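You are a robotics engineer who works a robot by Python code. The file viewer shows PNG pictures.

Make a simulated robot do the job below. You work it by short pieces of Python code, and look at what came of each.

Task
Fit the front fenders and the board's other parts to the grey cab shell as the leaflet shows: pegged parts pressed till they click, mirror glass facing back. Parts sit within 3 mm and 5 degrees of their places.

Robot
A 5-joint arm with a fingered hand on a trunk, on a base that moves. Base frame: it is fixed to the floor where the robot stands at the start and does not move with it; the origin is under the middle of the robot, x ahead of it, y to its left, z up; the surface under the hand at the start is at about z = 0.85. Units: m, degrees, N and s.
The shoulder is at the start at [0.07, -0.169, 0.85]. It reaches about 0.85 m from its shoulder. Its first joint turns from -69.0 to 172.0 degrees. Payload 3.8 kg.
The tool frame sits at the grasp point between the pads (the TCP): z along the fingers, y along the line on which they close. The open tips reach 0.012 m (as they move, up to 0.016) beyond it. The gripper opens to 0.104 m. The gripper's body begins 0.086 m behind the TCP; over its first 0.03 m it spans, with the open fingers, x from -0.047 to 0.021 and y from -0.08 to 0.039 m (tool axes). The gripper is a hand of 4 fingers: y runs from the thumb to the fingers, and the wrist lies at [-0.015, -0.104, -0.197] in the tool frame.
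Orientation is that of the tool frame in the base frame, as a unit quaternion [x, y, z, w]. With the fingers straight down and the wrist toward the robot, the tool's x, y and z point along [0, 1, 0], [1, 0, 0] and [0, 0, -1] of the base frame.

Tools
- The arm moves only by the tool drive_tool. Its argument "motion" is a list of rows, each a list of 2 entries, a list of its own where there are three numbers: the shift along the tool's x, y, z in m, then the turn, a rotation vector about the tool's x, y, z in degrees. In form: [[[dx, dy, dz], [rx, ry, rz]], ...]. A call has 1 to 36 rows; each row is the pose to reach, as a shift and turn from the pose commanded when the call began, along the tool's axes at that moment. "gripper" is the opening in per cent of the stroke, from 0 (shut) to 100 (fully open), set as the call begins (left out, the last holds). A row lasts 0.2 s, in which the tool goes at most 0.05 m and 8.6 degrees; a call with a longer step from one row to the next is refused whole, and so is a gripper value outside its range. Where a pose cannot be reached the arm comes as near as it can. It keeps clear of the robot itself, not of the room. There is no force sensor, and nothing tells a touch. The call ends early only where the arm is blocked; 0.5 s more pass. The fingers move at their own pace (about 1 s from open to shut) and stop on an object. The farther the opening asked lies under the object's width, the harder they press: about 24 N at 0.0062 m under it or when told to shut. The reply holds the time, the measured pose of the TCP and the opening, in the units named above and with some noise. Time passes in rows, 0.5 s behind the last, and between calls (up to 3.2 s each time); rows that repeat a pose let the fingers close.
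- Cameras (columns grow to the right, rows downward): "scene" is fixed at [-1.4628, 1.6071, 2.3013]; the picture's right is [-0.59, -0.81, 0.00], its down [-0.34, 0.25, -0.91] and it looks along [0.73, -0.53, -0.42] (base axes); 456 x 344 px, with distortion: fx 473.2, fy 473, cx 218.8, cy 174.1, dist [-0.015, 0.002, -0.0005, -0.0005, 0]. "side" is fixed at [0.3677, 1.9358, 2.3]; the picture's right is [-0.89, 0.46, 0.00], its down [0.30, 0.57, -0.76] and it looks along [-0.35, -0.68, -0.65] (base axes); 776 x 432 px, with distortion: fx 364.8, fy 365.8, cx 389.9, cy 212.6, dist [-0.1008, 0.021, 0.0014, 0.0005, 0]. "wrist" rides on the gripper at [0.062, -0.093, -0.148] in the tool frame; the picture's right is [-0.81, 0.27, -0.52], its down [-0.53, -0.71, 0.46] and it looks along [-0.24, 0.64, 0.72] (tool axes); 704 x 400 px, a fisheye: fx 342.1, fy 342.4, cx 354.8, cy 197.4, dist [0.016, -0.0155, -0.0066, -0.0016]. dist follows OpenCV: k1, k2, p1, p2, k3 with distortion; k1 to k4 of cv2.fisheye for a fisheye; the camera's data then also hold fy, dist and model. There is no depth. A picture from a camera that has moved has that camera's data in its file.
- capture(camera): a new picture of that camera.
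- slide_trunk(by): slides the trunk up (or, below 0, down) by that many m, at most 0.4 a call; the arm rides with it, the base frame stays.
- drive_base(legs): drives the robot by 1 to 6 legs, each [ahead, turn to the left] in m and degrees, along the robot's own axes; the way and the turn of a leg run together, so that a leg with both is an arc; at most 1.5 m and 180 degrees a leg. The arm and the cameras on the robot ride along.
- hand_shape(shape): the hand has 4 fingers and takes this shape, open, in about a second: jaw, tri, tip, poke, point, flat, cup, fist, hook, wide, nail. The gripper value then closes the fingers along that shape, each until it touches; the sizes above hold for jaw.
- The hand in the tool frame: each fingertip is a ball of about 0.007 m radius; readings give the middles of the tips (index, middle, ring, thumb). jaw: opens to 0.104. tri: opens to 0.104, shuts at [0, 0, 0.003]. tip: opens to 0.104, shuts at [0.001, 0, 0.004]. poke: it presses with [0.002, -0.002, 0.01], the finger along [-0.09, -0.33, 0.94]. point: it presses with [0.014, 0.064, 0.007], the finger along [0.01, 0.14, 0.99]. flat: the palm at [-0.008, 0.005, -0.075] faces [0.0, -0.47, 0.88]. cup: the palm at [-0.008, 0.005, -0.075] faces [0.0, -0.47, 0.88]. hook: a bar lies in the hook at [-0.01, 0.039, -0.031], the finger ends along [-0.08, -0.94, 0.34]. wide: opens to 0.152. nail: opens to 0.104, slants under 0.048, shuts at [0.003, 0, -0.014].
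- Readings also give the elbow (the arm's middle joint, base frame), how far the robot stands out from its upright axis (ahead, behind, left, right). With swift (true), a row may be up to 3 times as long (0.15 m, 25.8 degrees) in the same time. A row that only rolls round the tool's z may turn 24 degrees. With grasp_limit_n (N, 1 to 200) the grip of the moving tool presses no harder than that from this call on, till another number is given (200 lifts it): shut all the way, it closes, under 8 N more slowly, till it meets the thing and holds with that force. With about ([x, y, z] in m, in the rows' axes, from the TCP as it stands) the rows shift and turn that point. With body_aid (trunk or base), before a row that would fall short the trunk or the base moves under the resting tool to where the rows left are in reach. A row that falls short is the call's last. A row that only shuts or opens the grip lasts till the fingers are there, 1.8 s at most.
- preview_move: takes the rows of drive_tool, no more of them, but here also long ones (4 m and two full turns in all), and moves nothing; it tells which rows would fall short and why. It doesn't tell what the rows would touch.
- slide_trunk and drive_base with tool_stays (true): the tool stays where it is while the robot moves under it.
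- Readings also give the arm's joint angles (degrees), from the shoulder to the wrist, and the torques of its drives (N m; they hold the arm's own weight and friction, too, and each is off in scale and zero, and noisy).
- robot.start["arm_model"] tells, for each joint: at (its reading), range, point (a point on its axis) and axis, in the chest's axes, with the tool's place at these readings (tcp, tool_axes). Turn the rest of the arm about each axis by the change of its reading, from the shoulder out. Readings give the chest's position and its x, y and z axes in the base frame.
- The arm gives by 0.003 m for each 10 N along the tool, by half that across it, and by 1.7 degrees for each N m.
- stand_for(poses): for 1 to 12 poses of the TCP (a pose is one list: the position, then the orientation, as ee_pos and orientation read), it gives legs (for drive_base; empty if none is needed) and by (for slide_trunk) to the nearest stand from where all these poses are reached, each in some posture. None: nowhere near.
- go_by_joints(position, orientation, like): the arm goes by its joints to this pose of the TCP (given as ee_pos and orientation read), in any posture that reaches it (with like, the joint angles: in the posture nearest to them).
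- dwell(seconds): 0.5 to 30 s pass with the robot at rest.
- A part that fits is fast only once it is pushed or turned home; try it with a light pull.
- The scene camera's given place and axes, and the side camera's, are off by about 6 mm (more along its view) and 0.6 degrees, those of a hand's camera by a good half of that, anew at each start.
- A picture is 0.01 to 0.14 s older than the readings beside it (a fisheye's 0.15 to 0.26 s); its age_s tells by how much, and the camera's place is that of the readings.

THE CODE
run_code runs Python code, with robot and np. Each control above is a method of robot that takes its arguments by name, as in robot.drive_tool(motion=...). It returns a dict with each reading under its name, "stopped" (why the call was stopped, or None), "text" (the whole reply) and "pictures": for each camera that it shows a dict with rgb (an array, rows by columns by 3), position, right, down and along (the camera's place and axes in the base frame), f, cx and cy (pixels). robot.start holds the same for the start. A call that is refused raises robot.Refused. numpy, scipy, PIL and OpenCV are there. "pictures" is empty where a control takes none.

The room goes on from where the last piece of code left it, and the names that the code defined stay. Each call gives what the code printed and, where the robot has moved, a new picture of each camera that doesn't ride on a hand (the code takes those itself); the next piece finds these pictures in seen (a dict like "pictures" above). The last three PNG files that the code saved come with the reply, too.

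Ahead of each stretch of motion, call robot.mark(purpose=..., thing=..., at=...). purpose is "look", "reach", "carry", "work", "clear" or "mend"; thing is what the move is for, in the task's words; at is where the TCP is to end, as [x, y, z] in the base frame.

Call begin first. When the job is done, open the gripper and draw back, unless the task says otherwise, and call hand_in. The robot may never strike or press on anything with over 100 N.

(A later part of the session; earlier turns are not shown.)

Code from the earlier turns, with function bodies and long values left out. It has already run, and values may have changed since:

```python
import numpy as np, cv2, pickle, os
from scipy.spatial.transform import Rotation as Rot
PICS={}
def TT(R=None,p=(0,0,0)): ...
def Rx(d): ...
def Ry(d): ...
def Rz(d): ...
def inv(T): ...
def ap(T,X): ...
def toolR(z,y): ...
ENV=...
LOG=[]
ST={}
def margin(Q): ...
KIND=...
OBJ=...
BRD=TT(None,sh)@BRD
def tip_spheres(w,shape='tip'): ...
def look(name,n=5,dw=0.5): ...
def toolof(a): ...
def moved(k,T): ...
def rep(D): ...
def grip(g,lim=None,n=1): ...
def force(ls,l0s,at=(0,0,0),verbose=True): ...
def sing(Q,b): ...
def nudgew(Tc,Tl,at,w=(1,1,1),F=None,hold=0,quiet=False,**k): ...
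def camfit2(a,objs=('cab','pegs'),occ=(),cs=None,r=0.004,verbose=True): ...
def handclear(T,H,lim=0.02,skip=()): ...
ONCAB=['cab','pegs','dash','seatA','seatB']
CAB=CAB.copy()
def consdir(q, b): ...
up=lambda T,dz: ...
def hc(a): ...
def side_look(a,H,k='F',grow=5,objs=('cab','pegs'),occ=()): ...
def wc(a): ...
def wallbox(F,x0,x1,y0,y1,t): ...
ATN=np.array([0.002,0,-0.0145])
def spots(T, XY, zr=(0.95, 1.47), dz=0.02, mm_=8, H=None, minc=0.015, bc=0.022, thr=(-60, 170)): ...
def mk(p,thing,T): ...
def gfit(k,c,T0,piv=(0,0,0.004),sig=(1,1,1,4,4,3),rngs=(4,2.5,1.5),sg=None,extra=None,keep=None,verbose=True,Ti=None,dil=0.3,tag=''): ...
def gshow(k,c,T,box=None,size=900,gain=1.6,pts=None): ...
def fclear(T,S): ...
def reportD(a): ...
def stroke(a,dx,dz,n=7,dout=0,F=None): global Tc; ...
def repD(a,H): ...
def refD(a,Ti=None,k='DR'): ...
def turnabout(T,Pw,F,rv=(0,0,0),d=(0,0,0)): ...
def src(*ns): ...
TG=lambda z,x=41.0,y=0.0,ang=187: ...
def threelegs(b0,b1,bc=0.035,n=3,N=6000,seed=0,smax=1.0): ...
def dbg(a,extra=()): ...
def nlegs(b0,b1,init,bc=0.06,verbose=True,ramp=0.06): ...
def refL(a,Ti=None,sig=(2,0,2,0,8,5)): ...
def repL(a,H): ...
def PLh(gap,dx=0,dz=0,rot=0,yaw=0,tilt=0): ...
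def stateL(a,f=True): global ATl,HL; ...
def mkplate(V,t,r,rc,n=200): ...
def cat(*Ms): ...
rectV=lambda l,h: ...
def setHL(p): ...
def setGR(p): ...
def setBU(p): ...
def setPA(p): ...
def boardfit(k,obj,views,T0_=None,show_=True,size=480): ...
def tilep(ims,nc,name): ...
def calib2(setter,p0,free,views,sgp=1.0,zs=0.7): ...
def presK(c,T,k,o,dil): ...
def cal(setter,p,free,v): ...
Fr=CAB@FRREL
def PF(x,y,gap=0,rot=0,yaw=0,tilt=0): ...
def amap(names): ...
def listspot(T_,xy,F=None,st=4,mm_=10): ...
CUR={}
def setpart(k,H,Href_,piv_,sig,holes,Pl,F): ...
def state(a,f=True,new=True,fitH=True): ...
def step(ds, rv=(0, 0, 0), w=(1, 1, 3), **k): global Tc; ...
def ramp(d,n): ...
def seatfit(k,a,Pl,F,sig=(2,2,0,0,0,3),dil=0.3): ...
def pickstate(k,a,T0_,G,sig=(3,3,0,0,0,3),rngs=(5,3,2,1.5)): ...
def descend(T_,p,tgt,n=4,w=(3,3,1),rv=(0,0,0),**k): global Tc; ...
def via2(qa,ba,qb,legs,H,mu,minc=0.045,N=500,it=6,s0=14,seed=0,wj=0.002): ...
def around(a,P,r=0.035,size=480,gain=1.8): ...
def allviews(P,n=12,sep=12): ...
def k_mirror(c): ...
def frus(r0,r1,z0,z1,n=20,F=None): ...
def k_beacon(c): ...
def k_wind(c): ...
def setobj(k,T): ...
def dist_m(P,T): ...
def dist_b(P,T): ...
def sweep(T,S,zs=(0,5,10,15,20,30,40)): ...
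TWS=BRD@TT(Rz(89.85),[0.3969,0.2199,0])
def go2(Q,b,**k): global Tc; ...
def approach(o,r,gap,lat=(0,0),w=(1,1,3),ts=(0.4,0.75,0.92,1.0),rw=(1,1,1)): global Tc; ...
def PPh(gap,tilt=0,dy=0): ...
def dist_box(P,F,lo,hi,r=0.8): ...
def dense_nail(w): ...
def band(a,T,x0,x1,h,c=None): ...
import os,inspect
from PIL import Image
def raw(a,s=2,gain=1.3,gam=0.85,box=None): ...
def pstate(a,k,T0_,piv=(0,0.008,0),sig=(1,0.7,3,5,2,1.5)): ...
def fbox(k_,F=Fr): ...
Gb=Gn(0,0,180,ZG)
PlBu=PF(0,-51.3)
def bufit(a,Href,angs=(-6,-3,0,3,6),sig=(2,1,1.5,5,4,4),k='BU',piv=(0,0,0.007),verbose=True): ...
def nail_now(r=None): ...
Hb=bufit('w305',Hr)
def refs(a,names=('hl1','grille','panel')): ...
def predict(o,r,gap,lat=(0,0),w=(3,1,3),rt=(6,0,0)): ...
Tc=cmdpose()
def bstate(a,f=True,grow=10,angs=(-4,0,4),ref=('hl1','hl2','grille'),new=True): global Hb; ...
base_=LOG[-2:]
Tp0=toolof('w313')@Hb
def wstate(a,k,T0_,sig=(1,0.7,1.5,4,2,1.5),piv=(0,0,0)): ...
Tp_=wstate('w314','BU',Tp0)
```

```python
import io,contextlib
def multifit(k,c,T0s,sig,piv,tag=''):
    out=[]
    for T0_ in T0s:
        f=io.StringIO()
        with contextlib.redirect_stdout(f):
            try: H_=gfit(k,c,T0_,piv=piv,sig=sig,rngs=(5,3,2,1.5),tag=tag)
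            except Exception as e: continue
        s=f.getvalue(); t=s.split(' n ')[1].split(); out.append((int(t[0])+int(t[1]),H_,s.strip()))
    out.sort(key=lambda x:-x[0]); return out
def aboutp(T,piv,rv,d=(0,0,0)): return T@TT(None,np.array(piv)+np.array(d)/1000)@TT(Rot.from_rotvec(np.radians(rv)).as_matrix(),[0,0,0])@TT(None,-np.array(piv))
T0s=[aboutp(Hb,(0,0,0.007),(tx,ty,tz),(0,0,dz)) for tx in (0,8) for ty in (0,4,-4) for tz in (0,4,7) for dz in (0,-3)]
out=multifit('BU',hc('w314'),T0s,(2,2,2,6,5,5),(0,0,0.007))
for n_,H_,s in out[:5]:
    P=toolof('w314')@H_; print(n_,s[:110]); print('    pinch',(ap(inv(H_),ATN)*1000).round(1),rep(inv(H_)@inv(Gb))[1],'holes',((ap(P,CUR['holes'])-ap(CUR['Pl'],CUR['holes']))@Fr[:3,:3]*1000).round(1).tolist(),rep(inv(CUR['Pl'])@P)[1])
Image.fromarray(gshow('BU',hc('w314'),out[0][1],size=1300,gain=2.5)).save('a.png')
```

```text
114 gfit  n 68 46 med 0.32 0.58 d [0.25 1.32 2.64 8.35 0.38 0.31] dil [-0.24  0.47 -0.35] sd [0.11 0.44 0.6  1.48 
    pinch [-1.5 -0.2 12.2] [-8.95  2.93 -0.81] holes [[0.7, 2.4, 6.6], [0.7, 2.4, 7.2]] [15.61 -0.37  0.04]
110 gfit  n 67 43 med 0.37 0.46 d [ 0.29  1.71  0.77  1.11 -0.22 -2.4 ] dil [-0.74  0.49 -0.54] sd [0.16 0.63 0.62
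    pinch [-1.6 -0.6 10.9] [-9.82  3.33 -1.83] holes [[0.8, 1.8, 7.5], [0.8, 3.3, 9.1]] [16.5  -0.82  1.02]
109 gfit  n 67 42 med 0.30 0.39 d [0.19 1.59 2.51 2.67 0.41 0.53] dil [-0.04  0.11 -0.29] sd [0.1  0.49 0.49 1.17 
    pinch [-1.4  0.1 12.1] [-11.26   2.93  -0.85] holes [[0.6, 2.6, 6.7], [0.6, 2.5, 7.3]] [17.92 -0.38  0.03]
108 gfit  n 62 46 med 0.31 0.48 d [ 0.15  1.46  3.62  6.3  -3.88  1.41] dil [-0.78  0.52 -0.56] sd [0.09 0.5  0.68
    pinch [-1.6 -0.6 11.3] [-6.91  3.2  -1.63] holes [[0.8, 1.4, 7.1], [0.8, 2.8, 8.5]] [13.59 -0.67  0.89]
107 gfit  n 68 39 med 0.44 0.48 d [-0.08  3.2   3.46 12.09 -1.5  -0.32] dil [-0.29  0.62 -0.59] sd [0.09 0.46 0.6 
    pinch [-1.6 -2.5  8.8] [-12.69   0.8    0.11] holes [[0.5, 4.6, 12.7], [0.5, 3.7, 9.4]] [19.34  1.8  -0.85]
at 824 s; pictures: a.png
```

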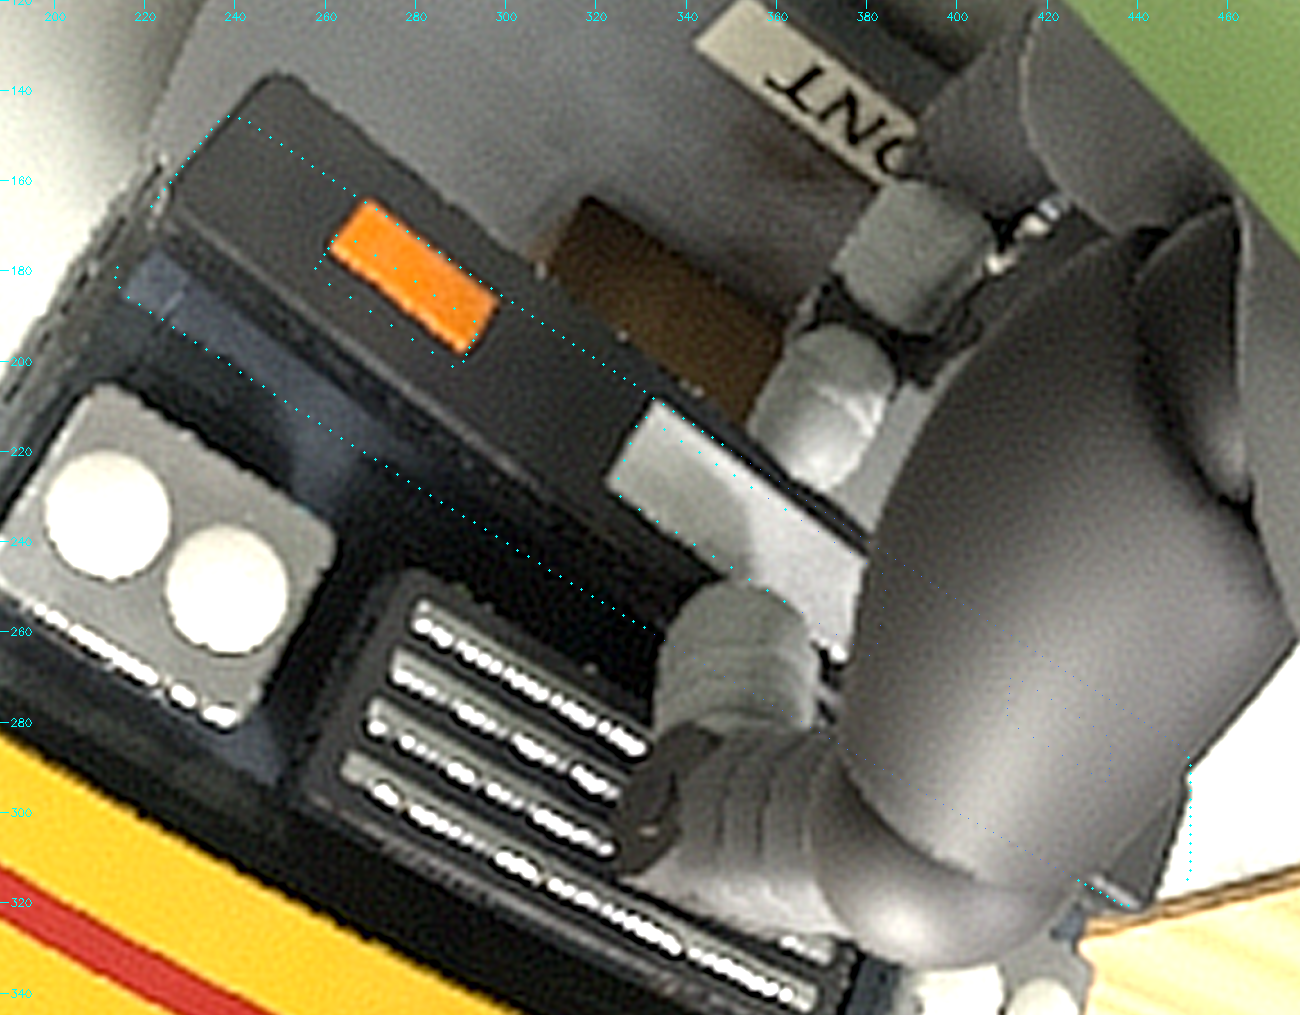

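```python
T0s=[aboutp(Hb,(0,0,0.007),(tx,ty,tz),(0,0,dz)) for tx in (0,8) for ty in (0,5,9) for tz in (-8,-5,-2,1,4) for dz in (0,-3)]
out=multifit('BU',hc('w314'),T0s,(2,2,2,6,5,5),(0,0,0.007))
for n_,H_,s in out[:5]:
    P=toolof('w314')@H_; print(n_,s[:110]); print('    pinch',(ap(inv(H_),ATN)*1000).round(1),rep(inv(H_)@inv(Gb))[1],'holes',((ap(P,CUR['holes'])-ap(CUR['Pl'],CUR['holes']))@Fr[:3,:3]*1000).round(1).tolist(),rep(inv(CUR['Pl'])@P)[1])
Image.fromarray(gshow('BU',hc('w314'),out[0][1],size=1300,gain=2.5)).save('a.png')
```

```text
182 gfit  n 100 82 med 0.18 0.22 d [ 0.08 -0.94  1.03 -8.17 -4.81  3.86] dil [0.36 0.04 0.13] sd [0.06 0.28 0.36 0
    pinch [-1.3  0.2 13.9] [7.89 3.56 3.81] holes [[0.6, 1.9, 4.1], [0.3, -5.4, 5.3]] [-1.34 -0.66 -4.22]
172 gfit  n 93 79 med 0.23 0.31 d [-0.35  0.92  1.35 -9.09 -5.56  1.4 ] dil [0.57 0.22 0.13] sd [0.09 0.33 0.46 0.
    pinch [-1.6 -1.3 10.2] [ 8.82 -0.75  5.84] holes [[0.5, 4.9, 11.5], [-0.3, -5.6, 5.1]] [-2.3   3.76 -5.97]
171 gfit  n 89 82 med 0.15 0.24 d [-0.12  0.23 -0.75 -6.73 -3.19  2.59] dil [0.46 0.17 0.19] sd [0.07 0.3  0.4  0.
    pinch [-1.4 -0.7 12.5] [6.36 2.03 5.08] holes [[0.6, 4.2, 6.9], [0.1, -5.2, 5.3]] [ 0.17  0.93 -5.44]
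171 gfit  n 92 79 med 0.19 0.23 d [ -0.19   1.55   0.93 -15.34  -0.67  -1.99] dil [0.64 0.1  0.27] sd [0.08 0.4  0
    pinch [-1.5 -1.7 10.4] [ 6.8  -0.83  6.65] holes [[0.6, 6.3, 11.5], [-0.4, -5.6, 4.8]] [-0.3   3.88 -6.83]
170 gfit  n 88 82 med 0.17 0.22 d [-0.1  -0.12 -0.64 -8.59 -2.71 -0.14] dil [0.47 0.09 0.13] sd [0.06 0.28 0.38 0.
    pinch [-1.4 -0.5 12.4] [8.13 1.66 4.81] holes [[0.5, 3.4, 7.2], [0.1, -5.5, 5.1]] [-1.59  1.29 -5.1 ]
at 824 s; pictures: a.png
```

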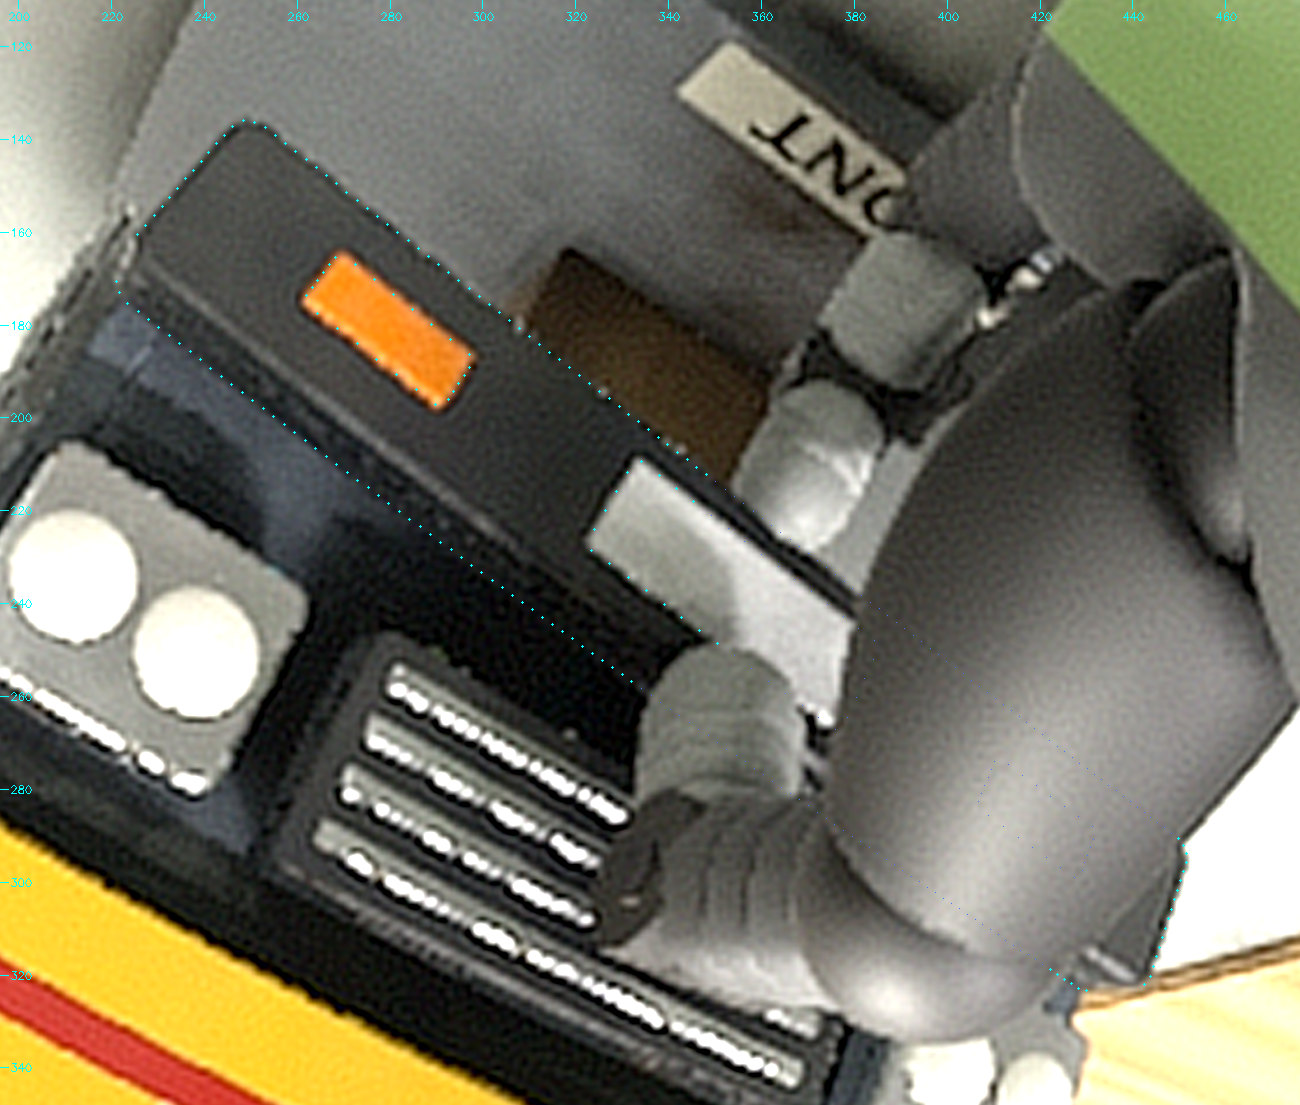

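```python
Hb=out[0][1]; CUR['H']=Hb; Hr2=Hb.copy()
def bstate(a,f=True,grow=10,angs=(-4,0,4),ref=('hl1','hl2','grille'),new=True):
    global Hb
    if new: side_look(a,CUR['H'],k='BU',grow=grow,objs=CUR['objs'],occ=CUR['occ'])
    else: camfit2(a,list(CUR['objs']),occ=CUR['occ'])
    out=multifit('BU',hc(a),[aboutp(Hr2,(0,0,0.007),(0,ty,tz)) for ty in (-3,0,3) for tz in angs],(2,0.5,0.8,3,4,4),(0,0,0.007),a)
    Hb=out[0][1]; CUR['H']=Hb; print(out[0][2][:130]); print('   pinch',(ap(inv(Hb),ATN)*1000).round(1),rep(inv(Hb)@inv(Gb))[1],ST['r']['fingertips'][0],ST['r']['fingertips'][-1])
    refs(a,ref)
    return state(a,f=f,new=False,fitH=False)
o,r=bstate('w315')
for g in (6,4,2,0): predict(o,r,g,lat=(-0.15,-0.8),rt=(0,0,0.25))
```

```text
cam w315 coarse 0.81 [ 1.2  0.1  0.2 -1.7 -3.6 -1. ] [93, 215, 25, 25, 44]
gfit w315 n 101 82 med 0.14 0.22 d [ 0.02 -0.01  0.04 -0.14  2.97  0.03] dil [0.36 0.04 0.12] sd [0.08 0.2  0.33 0.63 0.19 0.14]
   pinch [-1.3  0.2 13.8] [8.03 3.58 3.78] [0.0034, 0.0155, -0.0128] [0.0034, -0.0176, -0.0147]
hl1 w315 if flush: [ 0.07 -0.34  0.  ] [-0.    0.    0.66]
hl2 w315 if flush: [-0.21 -0.23  0.  ] [ 0.   -0.   -0.15]
grille w315 if flush: [-0.39  0.21  0.  ] [-0.   -0.    0.46]
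w315 holes [[0.65, 1.85, 4.09], [0.38, -5.41, 5.39]] deg [-1.46 -0.69 -4.18] cmd-cam [-2.  -0.6  1.3] w 0.0159 F [-0.   2.4  2.5]
gap 6 [[-0.2, -0.8, 7.9], [-0.3, -0.5, 3.9]] [-0.1  2.3  0.2] [ -31.8   69.4   77.    19.6 -118.7]
gap 4 [[-0.2, -0.8, 5.3], [-0.3, -0.5, 2.6]] [-0.   1.6  0.2] [ -31.6   69.1   77.5   18.3 -118.6]
gap 2 [[-0.2, -0.8, 2.7], [-0.2, -0.4, 1.3]] [-0.   0.8  0.2] [ -31.3   68.9   78.1   17.  -118.4]
gap 0 [[-0.2, -0.8, -0.0], [-0.2, -0.4, 0.0]] [ 0.  -0.   0.3] [ -30.9   68.7   78.6   15.7 -118.3]
at 825 s; pictures: scene, side
```

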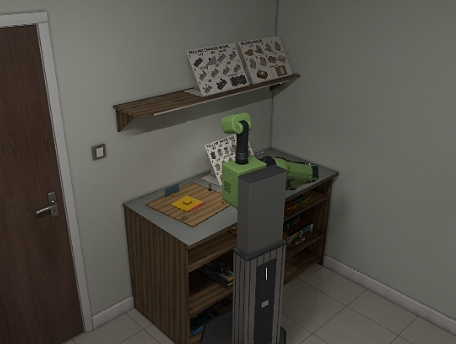

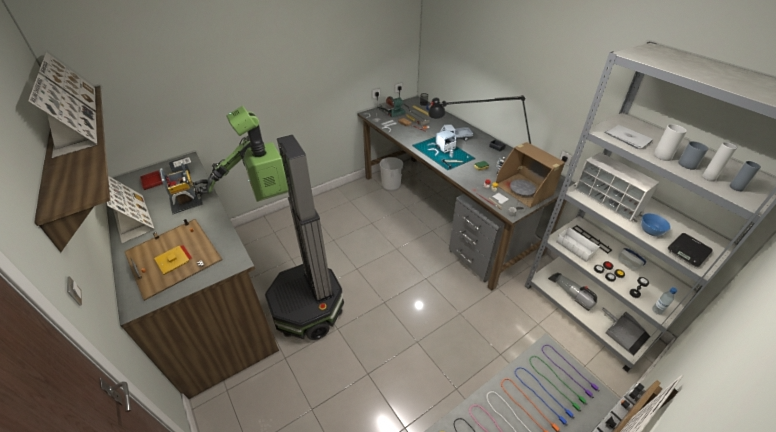

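```python
mk('mend','bumper',PF(0,-51.3,0)@inv(Hb))
d_=np.array([-0.15,-0.8,7.4])-o.mean(0); rv_=-(r-np.array([0,0,0.25])); Tk=Tc.copy(); Pp=ap(Tk,CUR['at'])
Tc=nudgew(Tc,[turnabout(Tk,Pp,Fr,rv=rv_*u,d=d_*[u,u,v]) for u,v in ((0.1,0.5),(0.4,0.9),(0.75,1),(1,1))],CUR['at'],w=(3,1,3),F=Fr)
o,r=bstate('w316')
Image.fromarray(gshow('BU',hc('w316'),Hb,size=1100,gain=2.5)).save('a.png')
```

```text
end q [ -32.    69.5   76.6   20.4 -118.9] mm 0.01 deg [-0.07  2.84 -0.12]
nudge t 825.8 None w 0.0158 tq [ 3.38 13.46  2.76  0.56 -0.1 ] []
cam w316 coarse 0.81 [ 0.7  1.3 -0.1 -0.7 -3.1 -0.8] [137, 233, 24, 26, 48]
gfit w316 n 118 82 med 0.17 0.13 d [ 0.04  0.21 -0.2  -0.8   0.46 -0.2 ] dil [0.29 0.11 0.11] sd [0.07 0.2  0.33 0.6  0.2  0.14]
   pinch [-1.4 -0.1 14.1] [8.67 3.09 4.06] [0.0034, 0.0152, -0.0129] [0.0034, -0.0176, -0.0147]
hl1 w316 if flush: [-0.01 -0.12  0.  ] [-0.   -0.    0.82]
hl2 w316 if flush: [-0.16 -0.25  0.  ] [-0.   -0.    0.08]
grille w316 if flush: [-0.48  0.16  0.  ] [-0.  -0.   0.5]
w316 holes [[-0.55, -0.38, 10.44], [-0.7, -0.77, 4.87]] deg [-1.    3.2  -0.19] cmd-cam [-1.6 -0.7  0.8] w 0.0158 F [0.1 4.3 4.5]
at 826 s; pictures: scene, side, a.png
```

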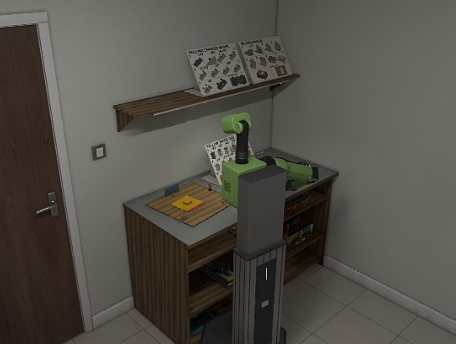

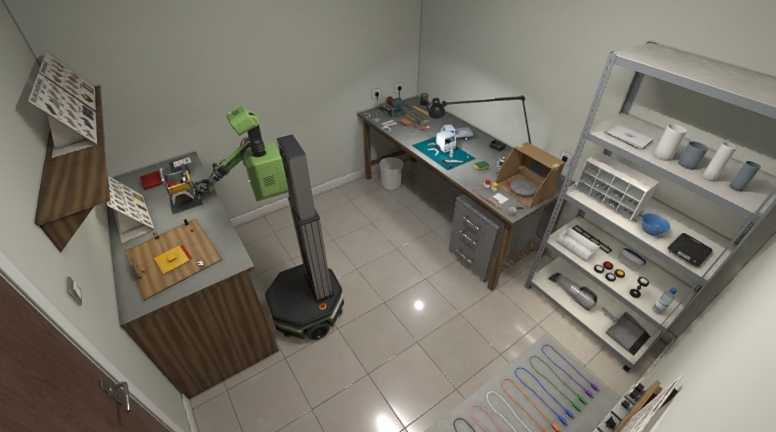

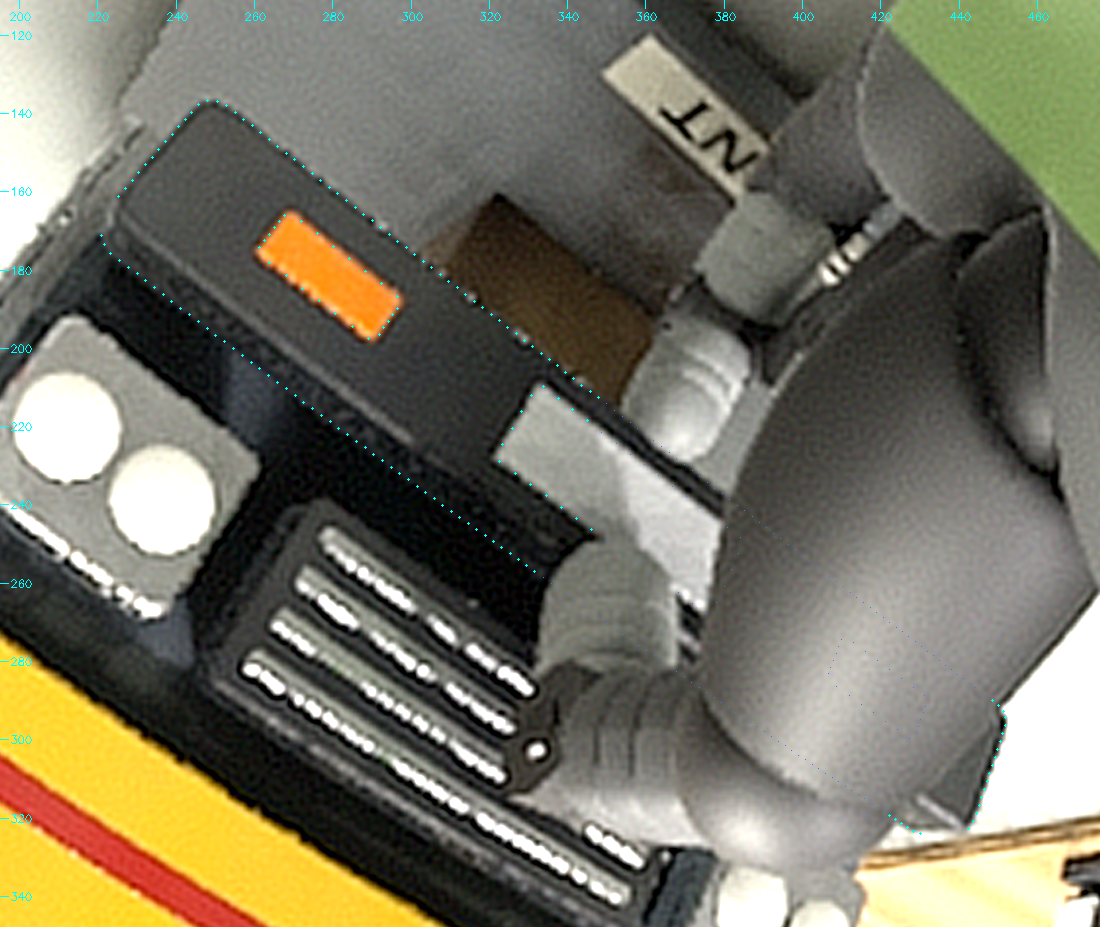

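```python
base_=LOG[-2:]
approach(o,r-np.array([0,0,0.2]),4.0,lat=(-0.1,-0.65),w=(3,1,3),ts=(0.4,0.75,1.0))
o,r=bstate('w317')
```

```text
end q [ -30.8   68.2   76.8   19.1 -119.7] mm 0.01 deg [-0.06  2.07 -0.08]
nudge t 827.1 None w 0.0159 tq [ 4.12 14.14  3.27  0.38  0.02] []
cam w317 coarse 0.80 [ 0.9  0.5  0.  -0.2 -1.5  0.3] [135, 226, 26, 25, 48]
gfit w317 n 117 82 med 0.18 0.18 d [ 0.03  0.45 -0.06 -1.97 -3.12  4.76] dil [0.35 0.07 0.15] sd [0.06 0.22 0.37 0.65 0.21 0.15]
   pinch [-1.3 -0.5 13.9] [9.87 3.48 3.06] [0.0034, 0.0152, -0.0129] [0.0034, -0.0176, -0.0147]
hl1 w317 if flush: [ 0.05 -0.35 -0.  ] [-0.   -0.    0.78]
hl2 w317 if flush: [-0.18 -0.28  0.  ] [-0.    0.    0.02]
grille w317 if flush: [-0.46  0.17  0.  ] [-0.   -0.    0.44]
w317 holes [[-0.17, -2.04, 5.97], [-0.24, -0.22, 2.91]] deg [-1.3   1.75  1.06] cmd-cam [-1.4 -0.1  0.5] w 0.0159 F [ 0.3 -2.8 -5.1]
at 828 s; pictures: scene, side
```

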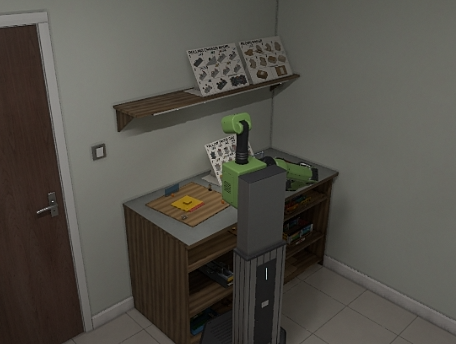

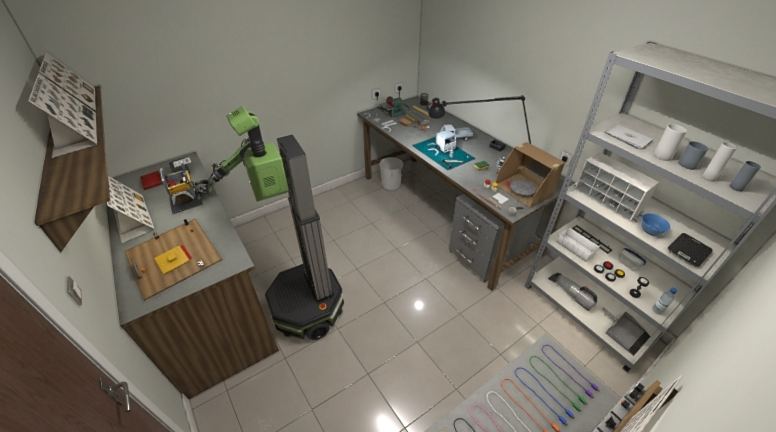

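```python
step([[0,0.35,-0.2],[0,0.45,-1.2],[0,0.45,-2.6]],rv=(0.3,0,-0.75),w=(3,1,3))
o,r=bstate('w318')
```

```text
end q [ -30.2   67.8   77.1   18.2 -119. ] mm 0.00 deg [ 0.04 -0.99  0.04]
nudge t 828.5 None w 0.0163 tq [ 3.91 14.41  3.03  0.16  0.02] []
cam w318 coarse 0.80 [-0.9  0.7  0.8 -0.1 -1.2 -0.7] [176, 220, 25, 28, 40]
gfit w318 n 103 81 med 0.17 0.12 d [ 0.04  0.29  0.3  -1.46 -0.68  0.95] dil [0.2  0.08 0.1 ] sd [0.07 0.2  0.35 0.61 0.19 0.14]
   pinch [-1.2 -0.3 13.6] [9.4  4.12 2.85] [0.0034, 0.0152, -0.0129] [0.0034, -0.0176, -0.0147]
hl1 w318 if flush: [-0.04 -0.53  0.  ] [-0.    0.    1.66]
hl2 w318 if flush: [-0.09 -0.27 -0.  ] [ 0.   -0.   -0.05]
grille w318 if flush: [-0.37  0.11  0.  ] [-0.   -0.    0.54]
w318 holes [[-0.04, -1.54, 2.03], [-0.05, -0.28, 1.96]] deg [-0.26  0.04  0.73] cmd-cam [-1.5  0.   0.7] w 0.0163 F [ 1.5 -2.8 -5. ]
at 829 s; pictures: scene, side
```

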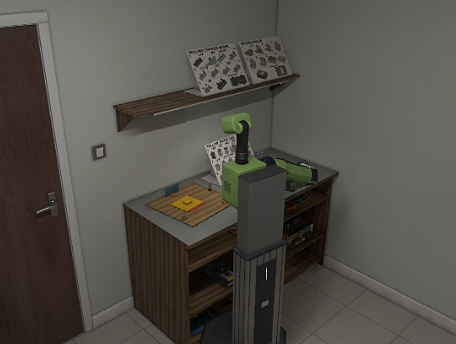

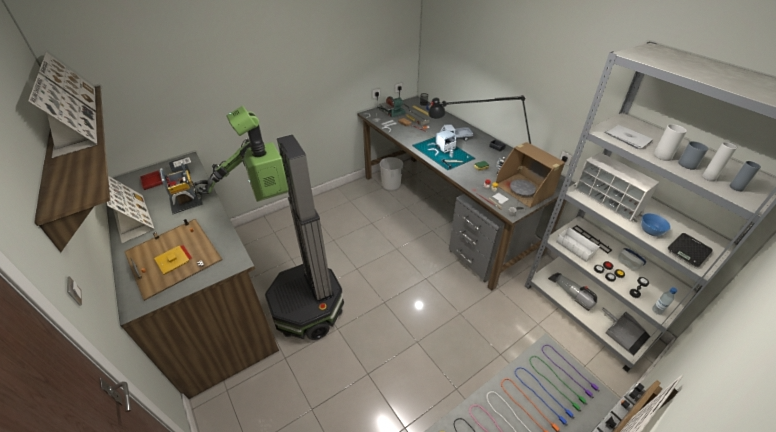

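```python
mk('work','bumper',PF(0,-51.3,0)@inv(Hb))
step(ramp([0,0.1,-5.2],4),rv=(0.3,0,-0.2),w=(3,1,3))
o,r=bstate('w319'); seatfit('BU','w319',PlBu,Fr,sig=(2,4,0,0,0,3))
Image.fromarray(gshow('BU',hc('w319'),Hb,size=1100,gain=2.5)).save('a.png')
```

```text
end q [ -29.1   66.9   78.2   15.4 -118.9] mm 0.01 deg [ 0.1  -1.92  0.08]
nudge t 830.0 None w 0.0165 tq [ 6.14 14.5   3.38 -0.14 -0.05] []
cam w319 coarse 0.79 [-0.1  0.5 -0.   0.2 -0.6 -2.3] [168, 219, 22, 25, 46]
gfit w319 n 100 81 med 0.18 0.16 d [-0.1   0.09  0.6  -0.56 -2.23  4.94] dil [0.12 0.05 0.01] sd [0.06 0.19 0.34 0.64 0.19 0.14]
   pinch [-1.3  0.  13.3] [8.41 2.69 2.92] [0.0034, 0.0152, -0.0129] [0.0022, -0.0169, -0.0148]
hl1 w319 if flush: [-0.23 -0.65 -0.  ] [-0.   -0.    1.29]
hl2 w319 if flush: [-0.19 -0.3  -0.  ] [-0.   -0.    0.18]
grille w319 if flush: [-0.56  0.12 -0.  ] [-0.   0.   0.4]
w319 holes [[-0.57, -1.48, 0.28], [-0.58, -0.46, 0.81]] deg [ 1.06 -0.3   0.59] cmd-cam [-1.2  0.1 -2.7] w 0.0166 F [  3.   -7.5 -15.6]
w319 if flush: [-0.65 -1.39 -0.  ] [-0.   -0.    0.44]
at 831 s; pictures: scene, side, a.png
```

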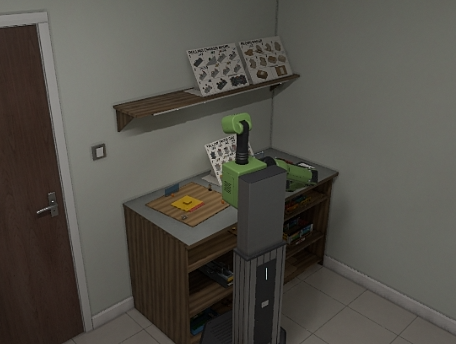

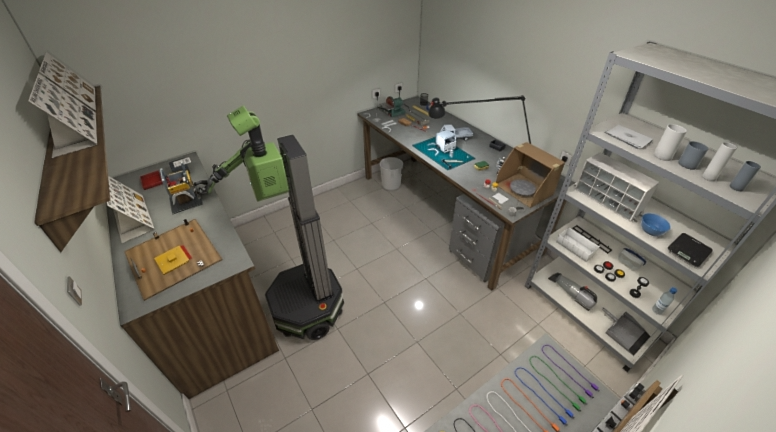

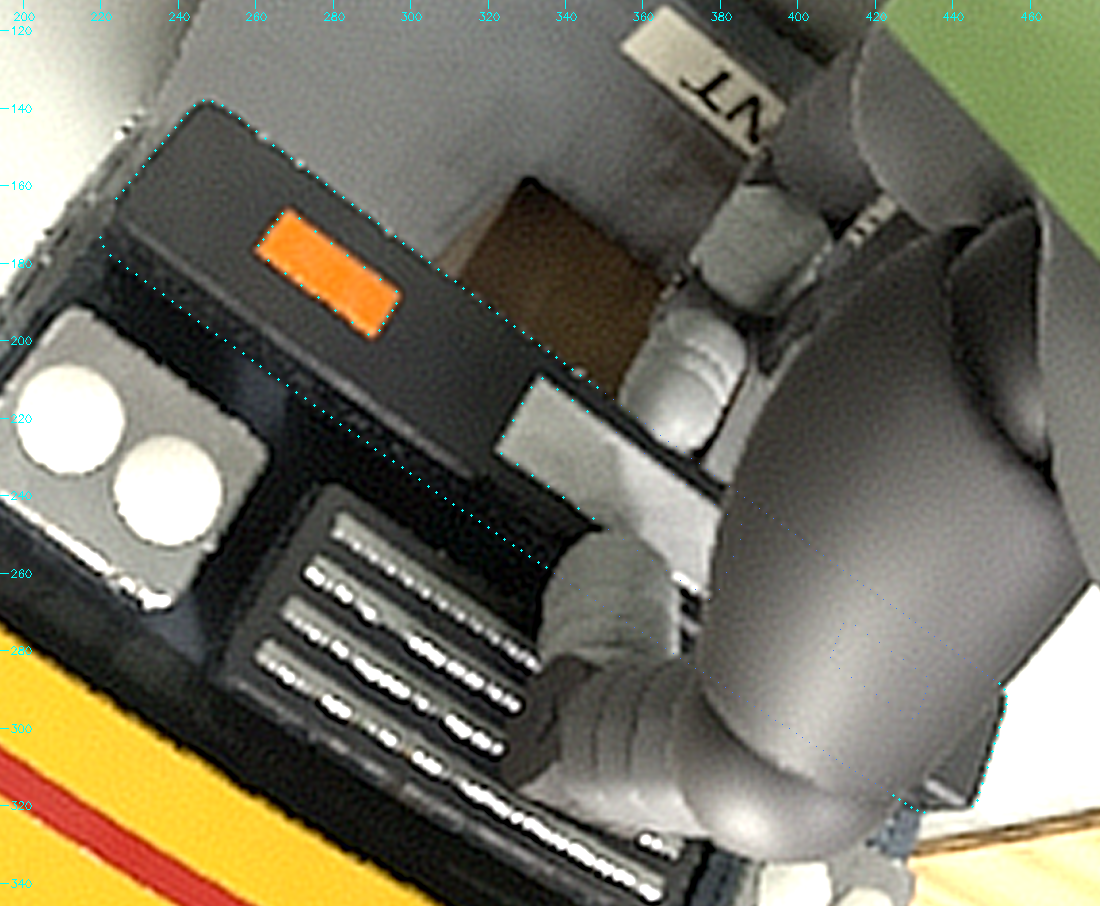

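```python
step(ramp([0,0,5.8],3),w=(3,1,3))
o,r=bstate('w320'); seatfit('BU','w320',PlBu,Fr,sig=(2,4,0,0,0,3))
Image.fromarray(gshow('BU',hc('w320'),Hb,size=1100,gain=2.5)).save('a.png')
```

```text
end q [ -30.1   67.6   76.7   19.  -119.2] mm 0.01 deg [-0.07  2.2  -0.09]
nudge t 831.4 None w 0.0156 tq [ 2.85 13.43  1.75  0.27 -0.02] []
cam w320 coarse 0.80 [-0.1  0.6 -0.3  0.7 -2.1  0.3] [130, 222, 26, 24, 40]
gfit w320 n 82 82 med 0.23 0.12 d [-0.34  0.13  0.72 -0.54 -2.63  4.23] dil [0.37 0.04 0.11] sd [0.06 0.22 0.4  0.8  0.29 0.18]
   pinch [-1.  -0.  13.1] [8.41 3.14 3.61] [0.0031, 0.0156, -0.0127] [0.0021, -0.0164, -0.0153]
hl1 w320 if flush: [ 0.02 -0.42  0.  ] [-0.    0.    1.04]
hl2 w320 if flush: [-0.11 -0.27 -0.  ] [-0.   -0.    0.21]
grille w320 if flush: [-0.38  0.17 -0.  ] [-0.   -0.    0.46]
w320 holes [[-0.79, -0.29, 2.41], [-0.81, -0.8, 0.07]] deg [ 1.24  1.34 -0.31] cmd-cam [-1.2 -0.3  2.5] w 0.0158 F [ 1.3 -0.3  1.2]
w320 if flush: [-0.61 -1.34  0.  ] [-0.    0.    0.38]
at 832 s; pictures: scene, side, a.png
```

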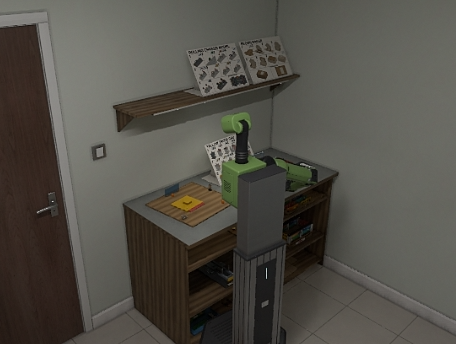

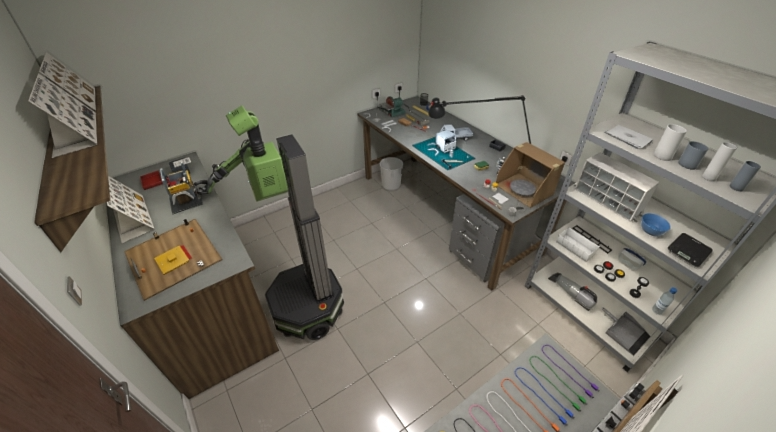

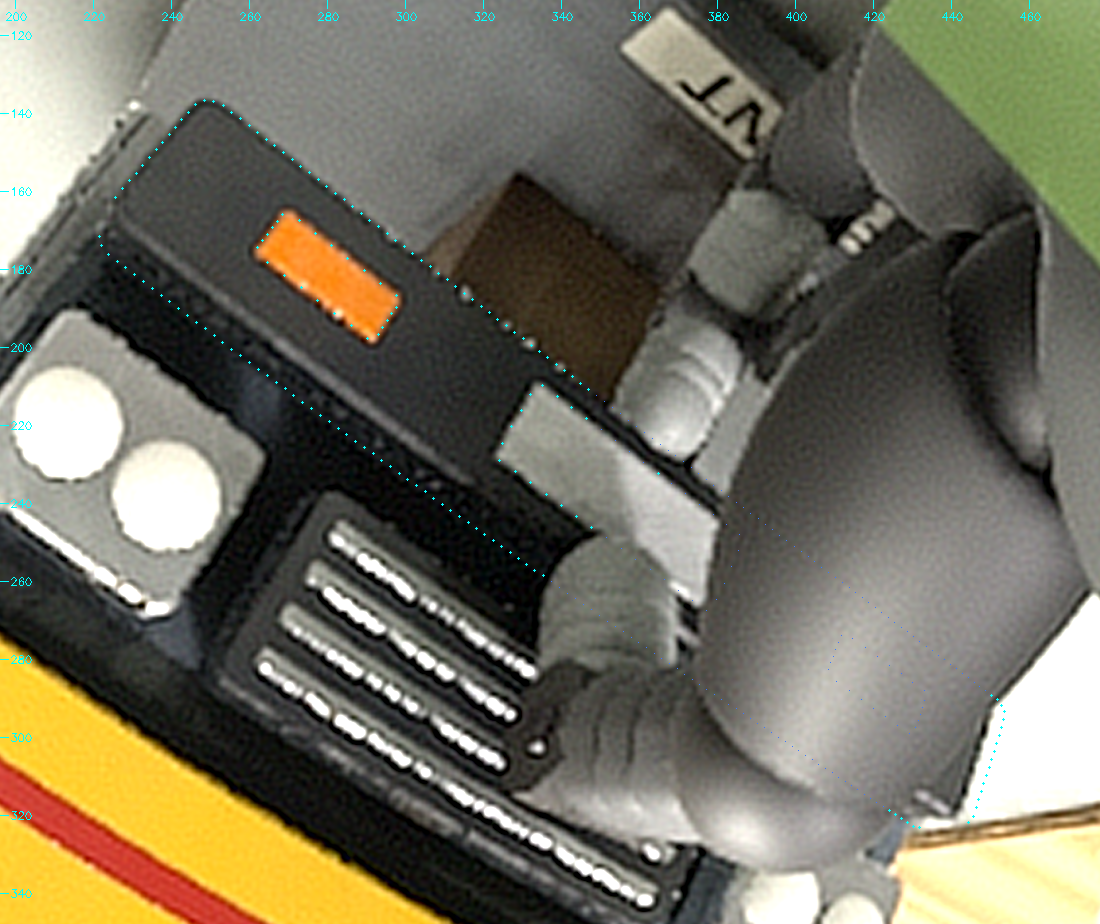

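```python
for a in ['w309','w310','w311','w312','w313','w318','w319','w320']:
    rr=PICS[a]['r']; SN=nail_now(rr); Tt=toolof(a); P=np.c_[ap(Tt,SN[:,:3]),SN[:,3]]
    ft=np.array(rr['fingertips'])[[0,-1]]
    print(a,'thumb-grille',dist_box(P[16:],Fr,(-34,-32,0),(34,-4,8)).round(2),'tips',(ap(inv(PlBu),ap(Tt,ft))*1000).round(1).tolist(),'ATN',(ap(inv(PlBu),ap(Tt,ATN))*1000).round(1),'tool z',(Fr[:3,:3].T@Tt[:3,2]).round(3), (ap(inv(PlBu),ap(Tt,np.array([0.003,-0.017,-0.015])))*1000).round(1))
```

```text
w309 thumb-grille 3.29 tips [[0.8, -14.6, 15.0], [0.6, 17.0, 18.4]] ATN [-1.7 -0.  16.9] tool z [-0.014  0.042 -0.999] [-0.9 17.  18.1]
w310 thumb-grille 1.83 tips [[0.3, -16.0, 12.3], [-0.1, 15.5, 16.2]] ATN [-2.3 -1.4 14.3] tool z [ 0.032  0.061 -0.998] [-1.6 15.5 15.9]
w311 thumb-grille 1.58 tips [[0.2, -16.1, 11.8], [-0.2, 15.4, 15.9]] ATN [-2.4 -1.5 13.9] tool z [ 0.05   0.066 -0.997] [-1.7 15.4 15.5]
w312 thumb-grille 1.85 tips [[0.0, -16.7, 12.0], [-0.1, 14.9, 15.9]] ATN [-2.4 -2.1 13.9] tool z [ 0.062  0.061 -0.996] [-1.6 14.9 15.5]
w313 thumb-grille 1.99 tips [[0.1, -16.5, 10.2], [0.2, 14.1, 15.6]] ATN [-2.2 -2.6 12.8] tool z [ 0.019  0.119 -0.993] [-1.3 14.2 15.3]
w318 thumb-grille 3.63 tips [[0.9, -15.8, 11.5], [-0.8, 16.3, 18.5]] ATN [-1.3 -1.1 15.6] tool z [-0.078  0.156 -0.985] [-1.2 15.6 18.7]
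w319 thumb-grille 2.44 tips [[0.3, -15.8, 9.6], [-2.7, 15.4, 16.9]] ATN [-1.9 -1.2 13.8] tool z [-0.047  0.163 -0.986] [-1.9 15.5 17.1]
w320 thumb-grille 3.53 tips [[0.2, -15.8, 9.9], [-2.2, 15.2, 18.0]] ATN [-1.5 -0.8 14.4] tool z [-0.081  0.166 -0.983] [-1.3 15.9 17.7]
at 832 s; pictures: none, as the robot has not moved
```

```python
moved('bumper',PF(0,-52.0)); ONCAB.append('bumper'); ENV['a_bumper']=wallbox(Fr,-75.3,75.3,-63,-41,10.2)
print((inv(BRD)@TWS).round(3), KIND[OBJ['ws']['kind']][1])
# grasp frames on the windscreen (its x along the length, y across the thickness, z up)
def Gt(x,z,ang,lean=0,tx=0): return TT(Rz(ang)@toolR([0,0,-1],[0,1,0])@Ry(lean)@Rx(tx),[x/1000,0,z/1000])@TT(None,[0,0,-0.003])
XY=np.array([(x,y) for x in np.arange(0.06,0.95,0.03) for y in np.arange(-0.3,1.0,0.04)])
PlWS=CAB@TT(Rz(90),[-0.06485,0,0.056])
RES={}
for ang in (0,180):
    for lean in (-40,-20,0,20,40):
        T_=TWS@Gt(0,45,ang,lean); R_=spots(T_,XY,mm_=10,zr=(1.0,1.44),bc=0.025); RES[ang,lean]=R_
        near=R_[np.argsort(np.hypot(R_[:,5]-0.188,R_[:,6]-0.278))[:1]] if len(R_) else []
        print(ang,lean,'toolz',T_[:3,2].round(2),'y',T_[:3,1].round(2),len(R_), np.round(near,2), 'front spots',int((R_[:,6]<0.45).sum()) if len(R_) else 0)
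```

```text
[[ 0.003 -1.     0.     0.397]
 [ 1.     0.003  0.     0.22 ]
 [ 0.     0.     1.     0.   ]
 [ 0.     0.     0.     1.   ]] {'l': np.float64(64.1185293493713), 't': np.float64(1.329831529476744), 'h': np.float64(54.53248449316767)}
0 -40 toolz [-0.16  0.62 -0.77] y [-0.97 -0.25  0.  ] 0 [] front spots 0
0 -20 toolz [-0.09  0.33 -0.94] y [-0.97 -0.25  0.  ] 0 [] front spots 0
0 0 toolz [ 0.  0. -1.] y [-0.97 -0.25  0.  ] 0 [] front spots 0
0 20 toolz [ 0.09 -0.33 -0.94] y [-0.97 -0.25  0.  ] 0 [] front spots 0
0 40 toolz [ 0.16 -0.62 -0.77] y [-0.97 -0.25  0.  ] 0 [] front spots 0
180 -40 toolz [ 0.16 -0.62 -0.77] y [0.97 0.25 0.  ] 1951 [[ 27.59  53.14  69.69 -80.94   9.34   0.18   0.26  56.86   1.18 146.  ]] front spots 471
180 -20 toolz [ 0.09 -0.33 -0.94] y [0.97 0.25 0.  ] 1427 [[ 40.98  33.25  38.69 -50.31   7.6    0.18   0.26  44.49   1.34 146.  ]] front spots 435
180 0 toolz [ 0.  0. -1.] y [0.97 0.25 0.  ] 498 [[106.86 100.34  28.83 -82.02 -28.27   0.15   0.26  92.1    1.   113.  ]] front spots 154
180 20 toolz [-0.09  0.33 -0.94] y [0.97 0.25 0.  ] 116 [[-53.05 102.54  51.37  25.86 148.55   0.18   0.26  58.03   1.2  146.  ]] front spots 85
180 40 toolz [-0.16  0.62 -0.77] y [0.97 0.25 0.  ] 81 [[-38.04  91.95  37.61  47.55 150.07   0.18   0.26  61.16   1.14 146.  ]] front spots 81
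at 832 s; pictures: none, as the robot has not moved
```

```python
xy0=ST['b'][:2].copy(); print(xy0, (TWS[:3,0]).round(2), PlWS[:3,0].round(2))
def lst(T_,xy,F,st=3,zr=(1.0,1.465),mm_=10,bc=0.02,hd=(-180,180)):
    R_=spots(T_,np.array([xy]),mm_=mm_,zr=zr,bc=bc,thr=(-100,170))
    R_=R_[(R_[:,7]>hd[0])&(R_[:,7]<hd[1])] if len(R_) else R_
    for r_ in R_[::st]:
        cd=consdir(r_[:5],r_[5:9]); print('   ',r_[:5].round(0),r_[7:9].round(2),'m',margin(r_[None,:5]).round(0),'cons',(F[:3,:3].T@cd[0]).round(2),'sing',sing(r_[None,:5],r_[5:9]).round(3))
    return R_
for lean in (-10,-18,-26,-34):
    print('lean',lean,'pick'); lst(TWS@Gt(0,45,180,lean),xy0,TWS,st=4)
    print('  place'); lst(up(PlWS,58)@Gt(0,45,180,lean),xy0,PlWS,st=4,zr=(1.06,1.48))
```

```text
[0.1901 0.2774] [-0.25  0.97  0.  ] [-0.08  1.    0.  ]
lean -10 pick
    [ 58.  15.  30. -52.  -3.] [24.66  1.28] m [18.] cons [ 0.22  0.79 -0.57] sing [0.024]
    [ 60.  14.  43. -66.  -5.] [23.3  1.2] m [31.] cons [ 0.2   0.8  -0.57] sing [0.037]
    [ 65.  15.  49. -77.  -6.] [23.55  1.12] m [37.] cons [ 0.24  0.79 -0.57] sing [0.041]
    [ 72.  18.  50. -85.  -7.] [25.61  1.04] m [30.] cons [-0.31 -0.76  0.57] sing [0.041]
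  place
    [-54. 116.  84.   2. 105.] [-2.63  1.48] m [12.] cons [ 0.78  0.42 -0.46] sing [0.044]
lean -18 pick
    [ 43.  31.  28. -40.   6.] [42.19  1.38] m [16.] cons [ 0.07  0.82 -0.57] sing [0.023]
    [ 43.  28.  47. -58.   3.] [36.96  1.3 ] m [35.] cons [ 0.05  0.82 -0.57] sing [0.044]
    [ 48.  27.  56. -70.  -1.] [34.6   1.22] m [44.] cons [ 0.12  0.81 -0.58] sing [0.05]
    [ 54.  27.  62. -81.  -4.] [34.1   1.14] m [34.] cons [ 0.19  0.79 -0.59] sing [0.052]
    [ 61.  30.  63. -89.  -7.] [35.58  1.06] m [26.] cons [-0.3  -0.74  0.6 ] sing [0.052]
  place
    [-56. 121.  90. -10. 103.] [-4.23  1.48] m [10.] cons [-0.88 -0.14  0.45] sing [0.049]
lean -26 pick
    [ 28.  42.  33. -41.  18.] [55.29  1.4 ] m [21.] cons [-0.18  0.85 -0.49] sing [0.029]
    [ 31.  39.  52. -58.  12.] [47.98  1.32] m [40.] cons [-0.11  0.85 -0.52] sing [0.046]
    [ 37.  37.  62. -71.   5.] [44.12  1.24] m [44.] cons [-0.    0.83 -0.56] sing [0.052]
    [ 44.  37.  68. -81.   0.] [42.51  1.16] m [34.] cons [ 0.12  0.79 -0.6 ] sing [0.054]
    [ 52.  39.  70. -90.  -5.] [43.02  1.08] m [25.] cons [ 0.24  0.74 -0.63] sing [0.055]
  place
lean -34 pick
    [ 20.  48.  56. -61.  20.] [56.64  1.32] m [44.] cons [-0.23  0.87 -0.45] sing [0.045]
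    [ 27.  46.  66. -73.  11.] [51.82  1.24] m [42.] cons [-0.09  0.84 -0.54] sing [0.05]
    [ 35.  46.  72. -83.   4.] [49.49  1.16] m [32.] cons [ 0.06  0.79 -0.6 ] sing [0.053]
    [ 44.  48.  75. -92.  -3.] [49.43  1.08] m [23.] cons [-0.21 -0.72  0.66] sing [0.055]
  place
    [ 40.  -5.  78. -70. -54.] [-39.39   1.44] m [18.] cons [-0.51 -0.48  0.71] sing [0.07]
    [ 47.  -5.  83. -81. -53.] [-38.84   1.36] m [18.] cons [-0.5  -0.49  0.71] sing [0.07]
    [ 56.  -5.  83. -91. -52.] [-38.85   1.28] m [18.] cons [-0.48 -0.52  0.71] sing [0.068]
    [ 66.  -6.  79. -97. -51.] [-39.61   1.2 ] m [17.] cons [ 0.46  0.53 -0.71] sing [0.065]
at 832 s; pictures: none, as the robot has not moved
```

```python
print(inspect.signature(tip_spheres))
St=tip_spheres(0.003,'tri'); print(len(St),(St[:,:3].min(0)*1000).round(),(St[:,:3].max(0)*1000).round())
for lean in (-22,-26,-29,-32,-36,-40):
    print('lean',lean); R_=lst(up(PlWS,58)@Gt(0,45,180,lean),xy0,PlWS,st=3,zr=(1.2,1.48),mm_=4,hd=(-90,-15))
    print('   hand',handclear(PlWS@Gt(0,45,180,lean),St,lim=0.03), '| pick',handclear(TWS@Gt(0,45,180,lean),tip_spheres(0.02,'tri'),lim=0.03,skip=('wind',)))
```

```text
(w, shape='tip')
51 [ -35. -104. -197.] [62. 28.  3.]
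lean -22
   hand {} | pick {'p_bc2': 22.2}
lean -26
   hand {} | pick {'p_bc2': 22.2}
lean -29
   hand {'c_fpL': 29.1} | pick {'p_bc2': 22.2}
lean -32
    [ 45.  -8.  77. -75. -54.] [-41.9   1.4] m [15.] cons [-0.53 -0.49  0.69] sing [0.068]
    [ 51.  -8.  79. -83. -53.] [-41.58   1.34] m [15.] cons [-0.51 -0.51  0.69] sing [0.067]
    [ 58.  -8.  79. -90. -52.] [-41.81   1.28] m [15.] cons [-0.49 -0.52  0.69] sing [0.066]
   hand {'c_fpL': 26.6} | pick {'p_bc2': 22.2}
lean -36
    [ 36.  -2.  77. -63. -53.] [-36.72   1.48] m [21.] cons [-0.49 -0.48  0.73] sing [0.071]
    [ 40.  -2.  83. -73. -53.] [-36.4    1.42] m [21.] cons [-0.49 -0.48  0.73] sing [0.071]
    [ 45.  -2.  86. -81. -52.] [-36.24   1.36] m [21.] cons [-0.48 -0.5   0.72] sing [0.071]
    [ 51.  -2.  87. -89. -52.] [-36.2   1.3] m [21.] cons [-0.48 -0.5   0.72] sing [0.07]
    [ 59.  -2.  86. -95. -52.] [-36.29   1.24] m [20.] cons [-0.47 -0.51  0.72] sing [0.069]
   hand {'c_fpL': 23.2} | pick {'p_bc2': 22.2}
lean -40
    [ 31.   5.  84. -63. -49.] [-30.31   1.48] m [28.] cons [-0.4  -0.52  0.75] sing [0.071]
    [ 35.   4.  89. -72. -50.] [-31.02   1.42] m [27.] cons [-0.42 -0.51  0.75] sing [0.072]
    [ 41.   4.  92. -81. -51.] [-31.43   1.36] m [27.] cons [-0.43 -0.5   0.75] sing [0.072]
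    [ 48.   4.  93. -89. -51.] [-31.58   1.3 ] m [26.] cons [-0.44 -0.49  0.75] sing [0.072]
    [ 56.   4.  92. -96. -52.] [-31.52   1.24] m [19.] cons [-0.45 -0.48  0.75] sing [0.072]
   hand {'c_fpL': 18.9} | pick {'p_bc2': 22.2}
at 832 s; pictures: none, as the robot has not moved
```

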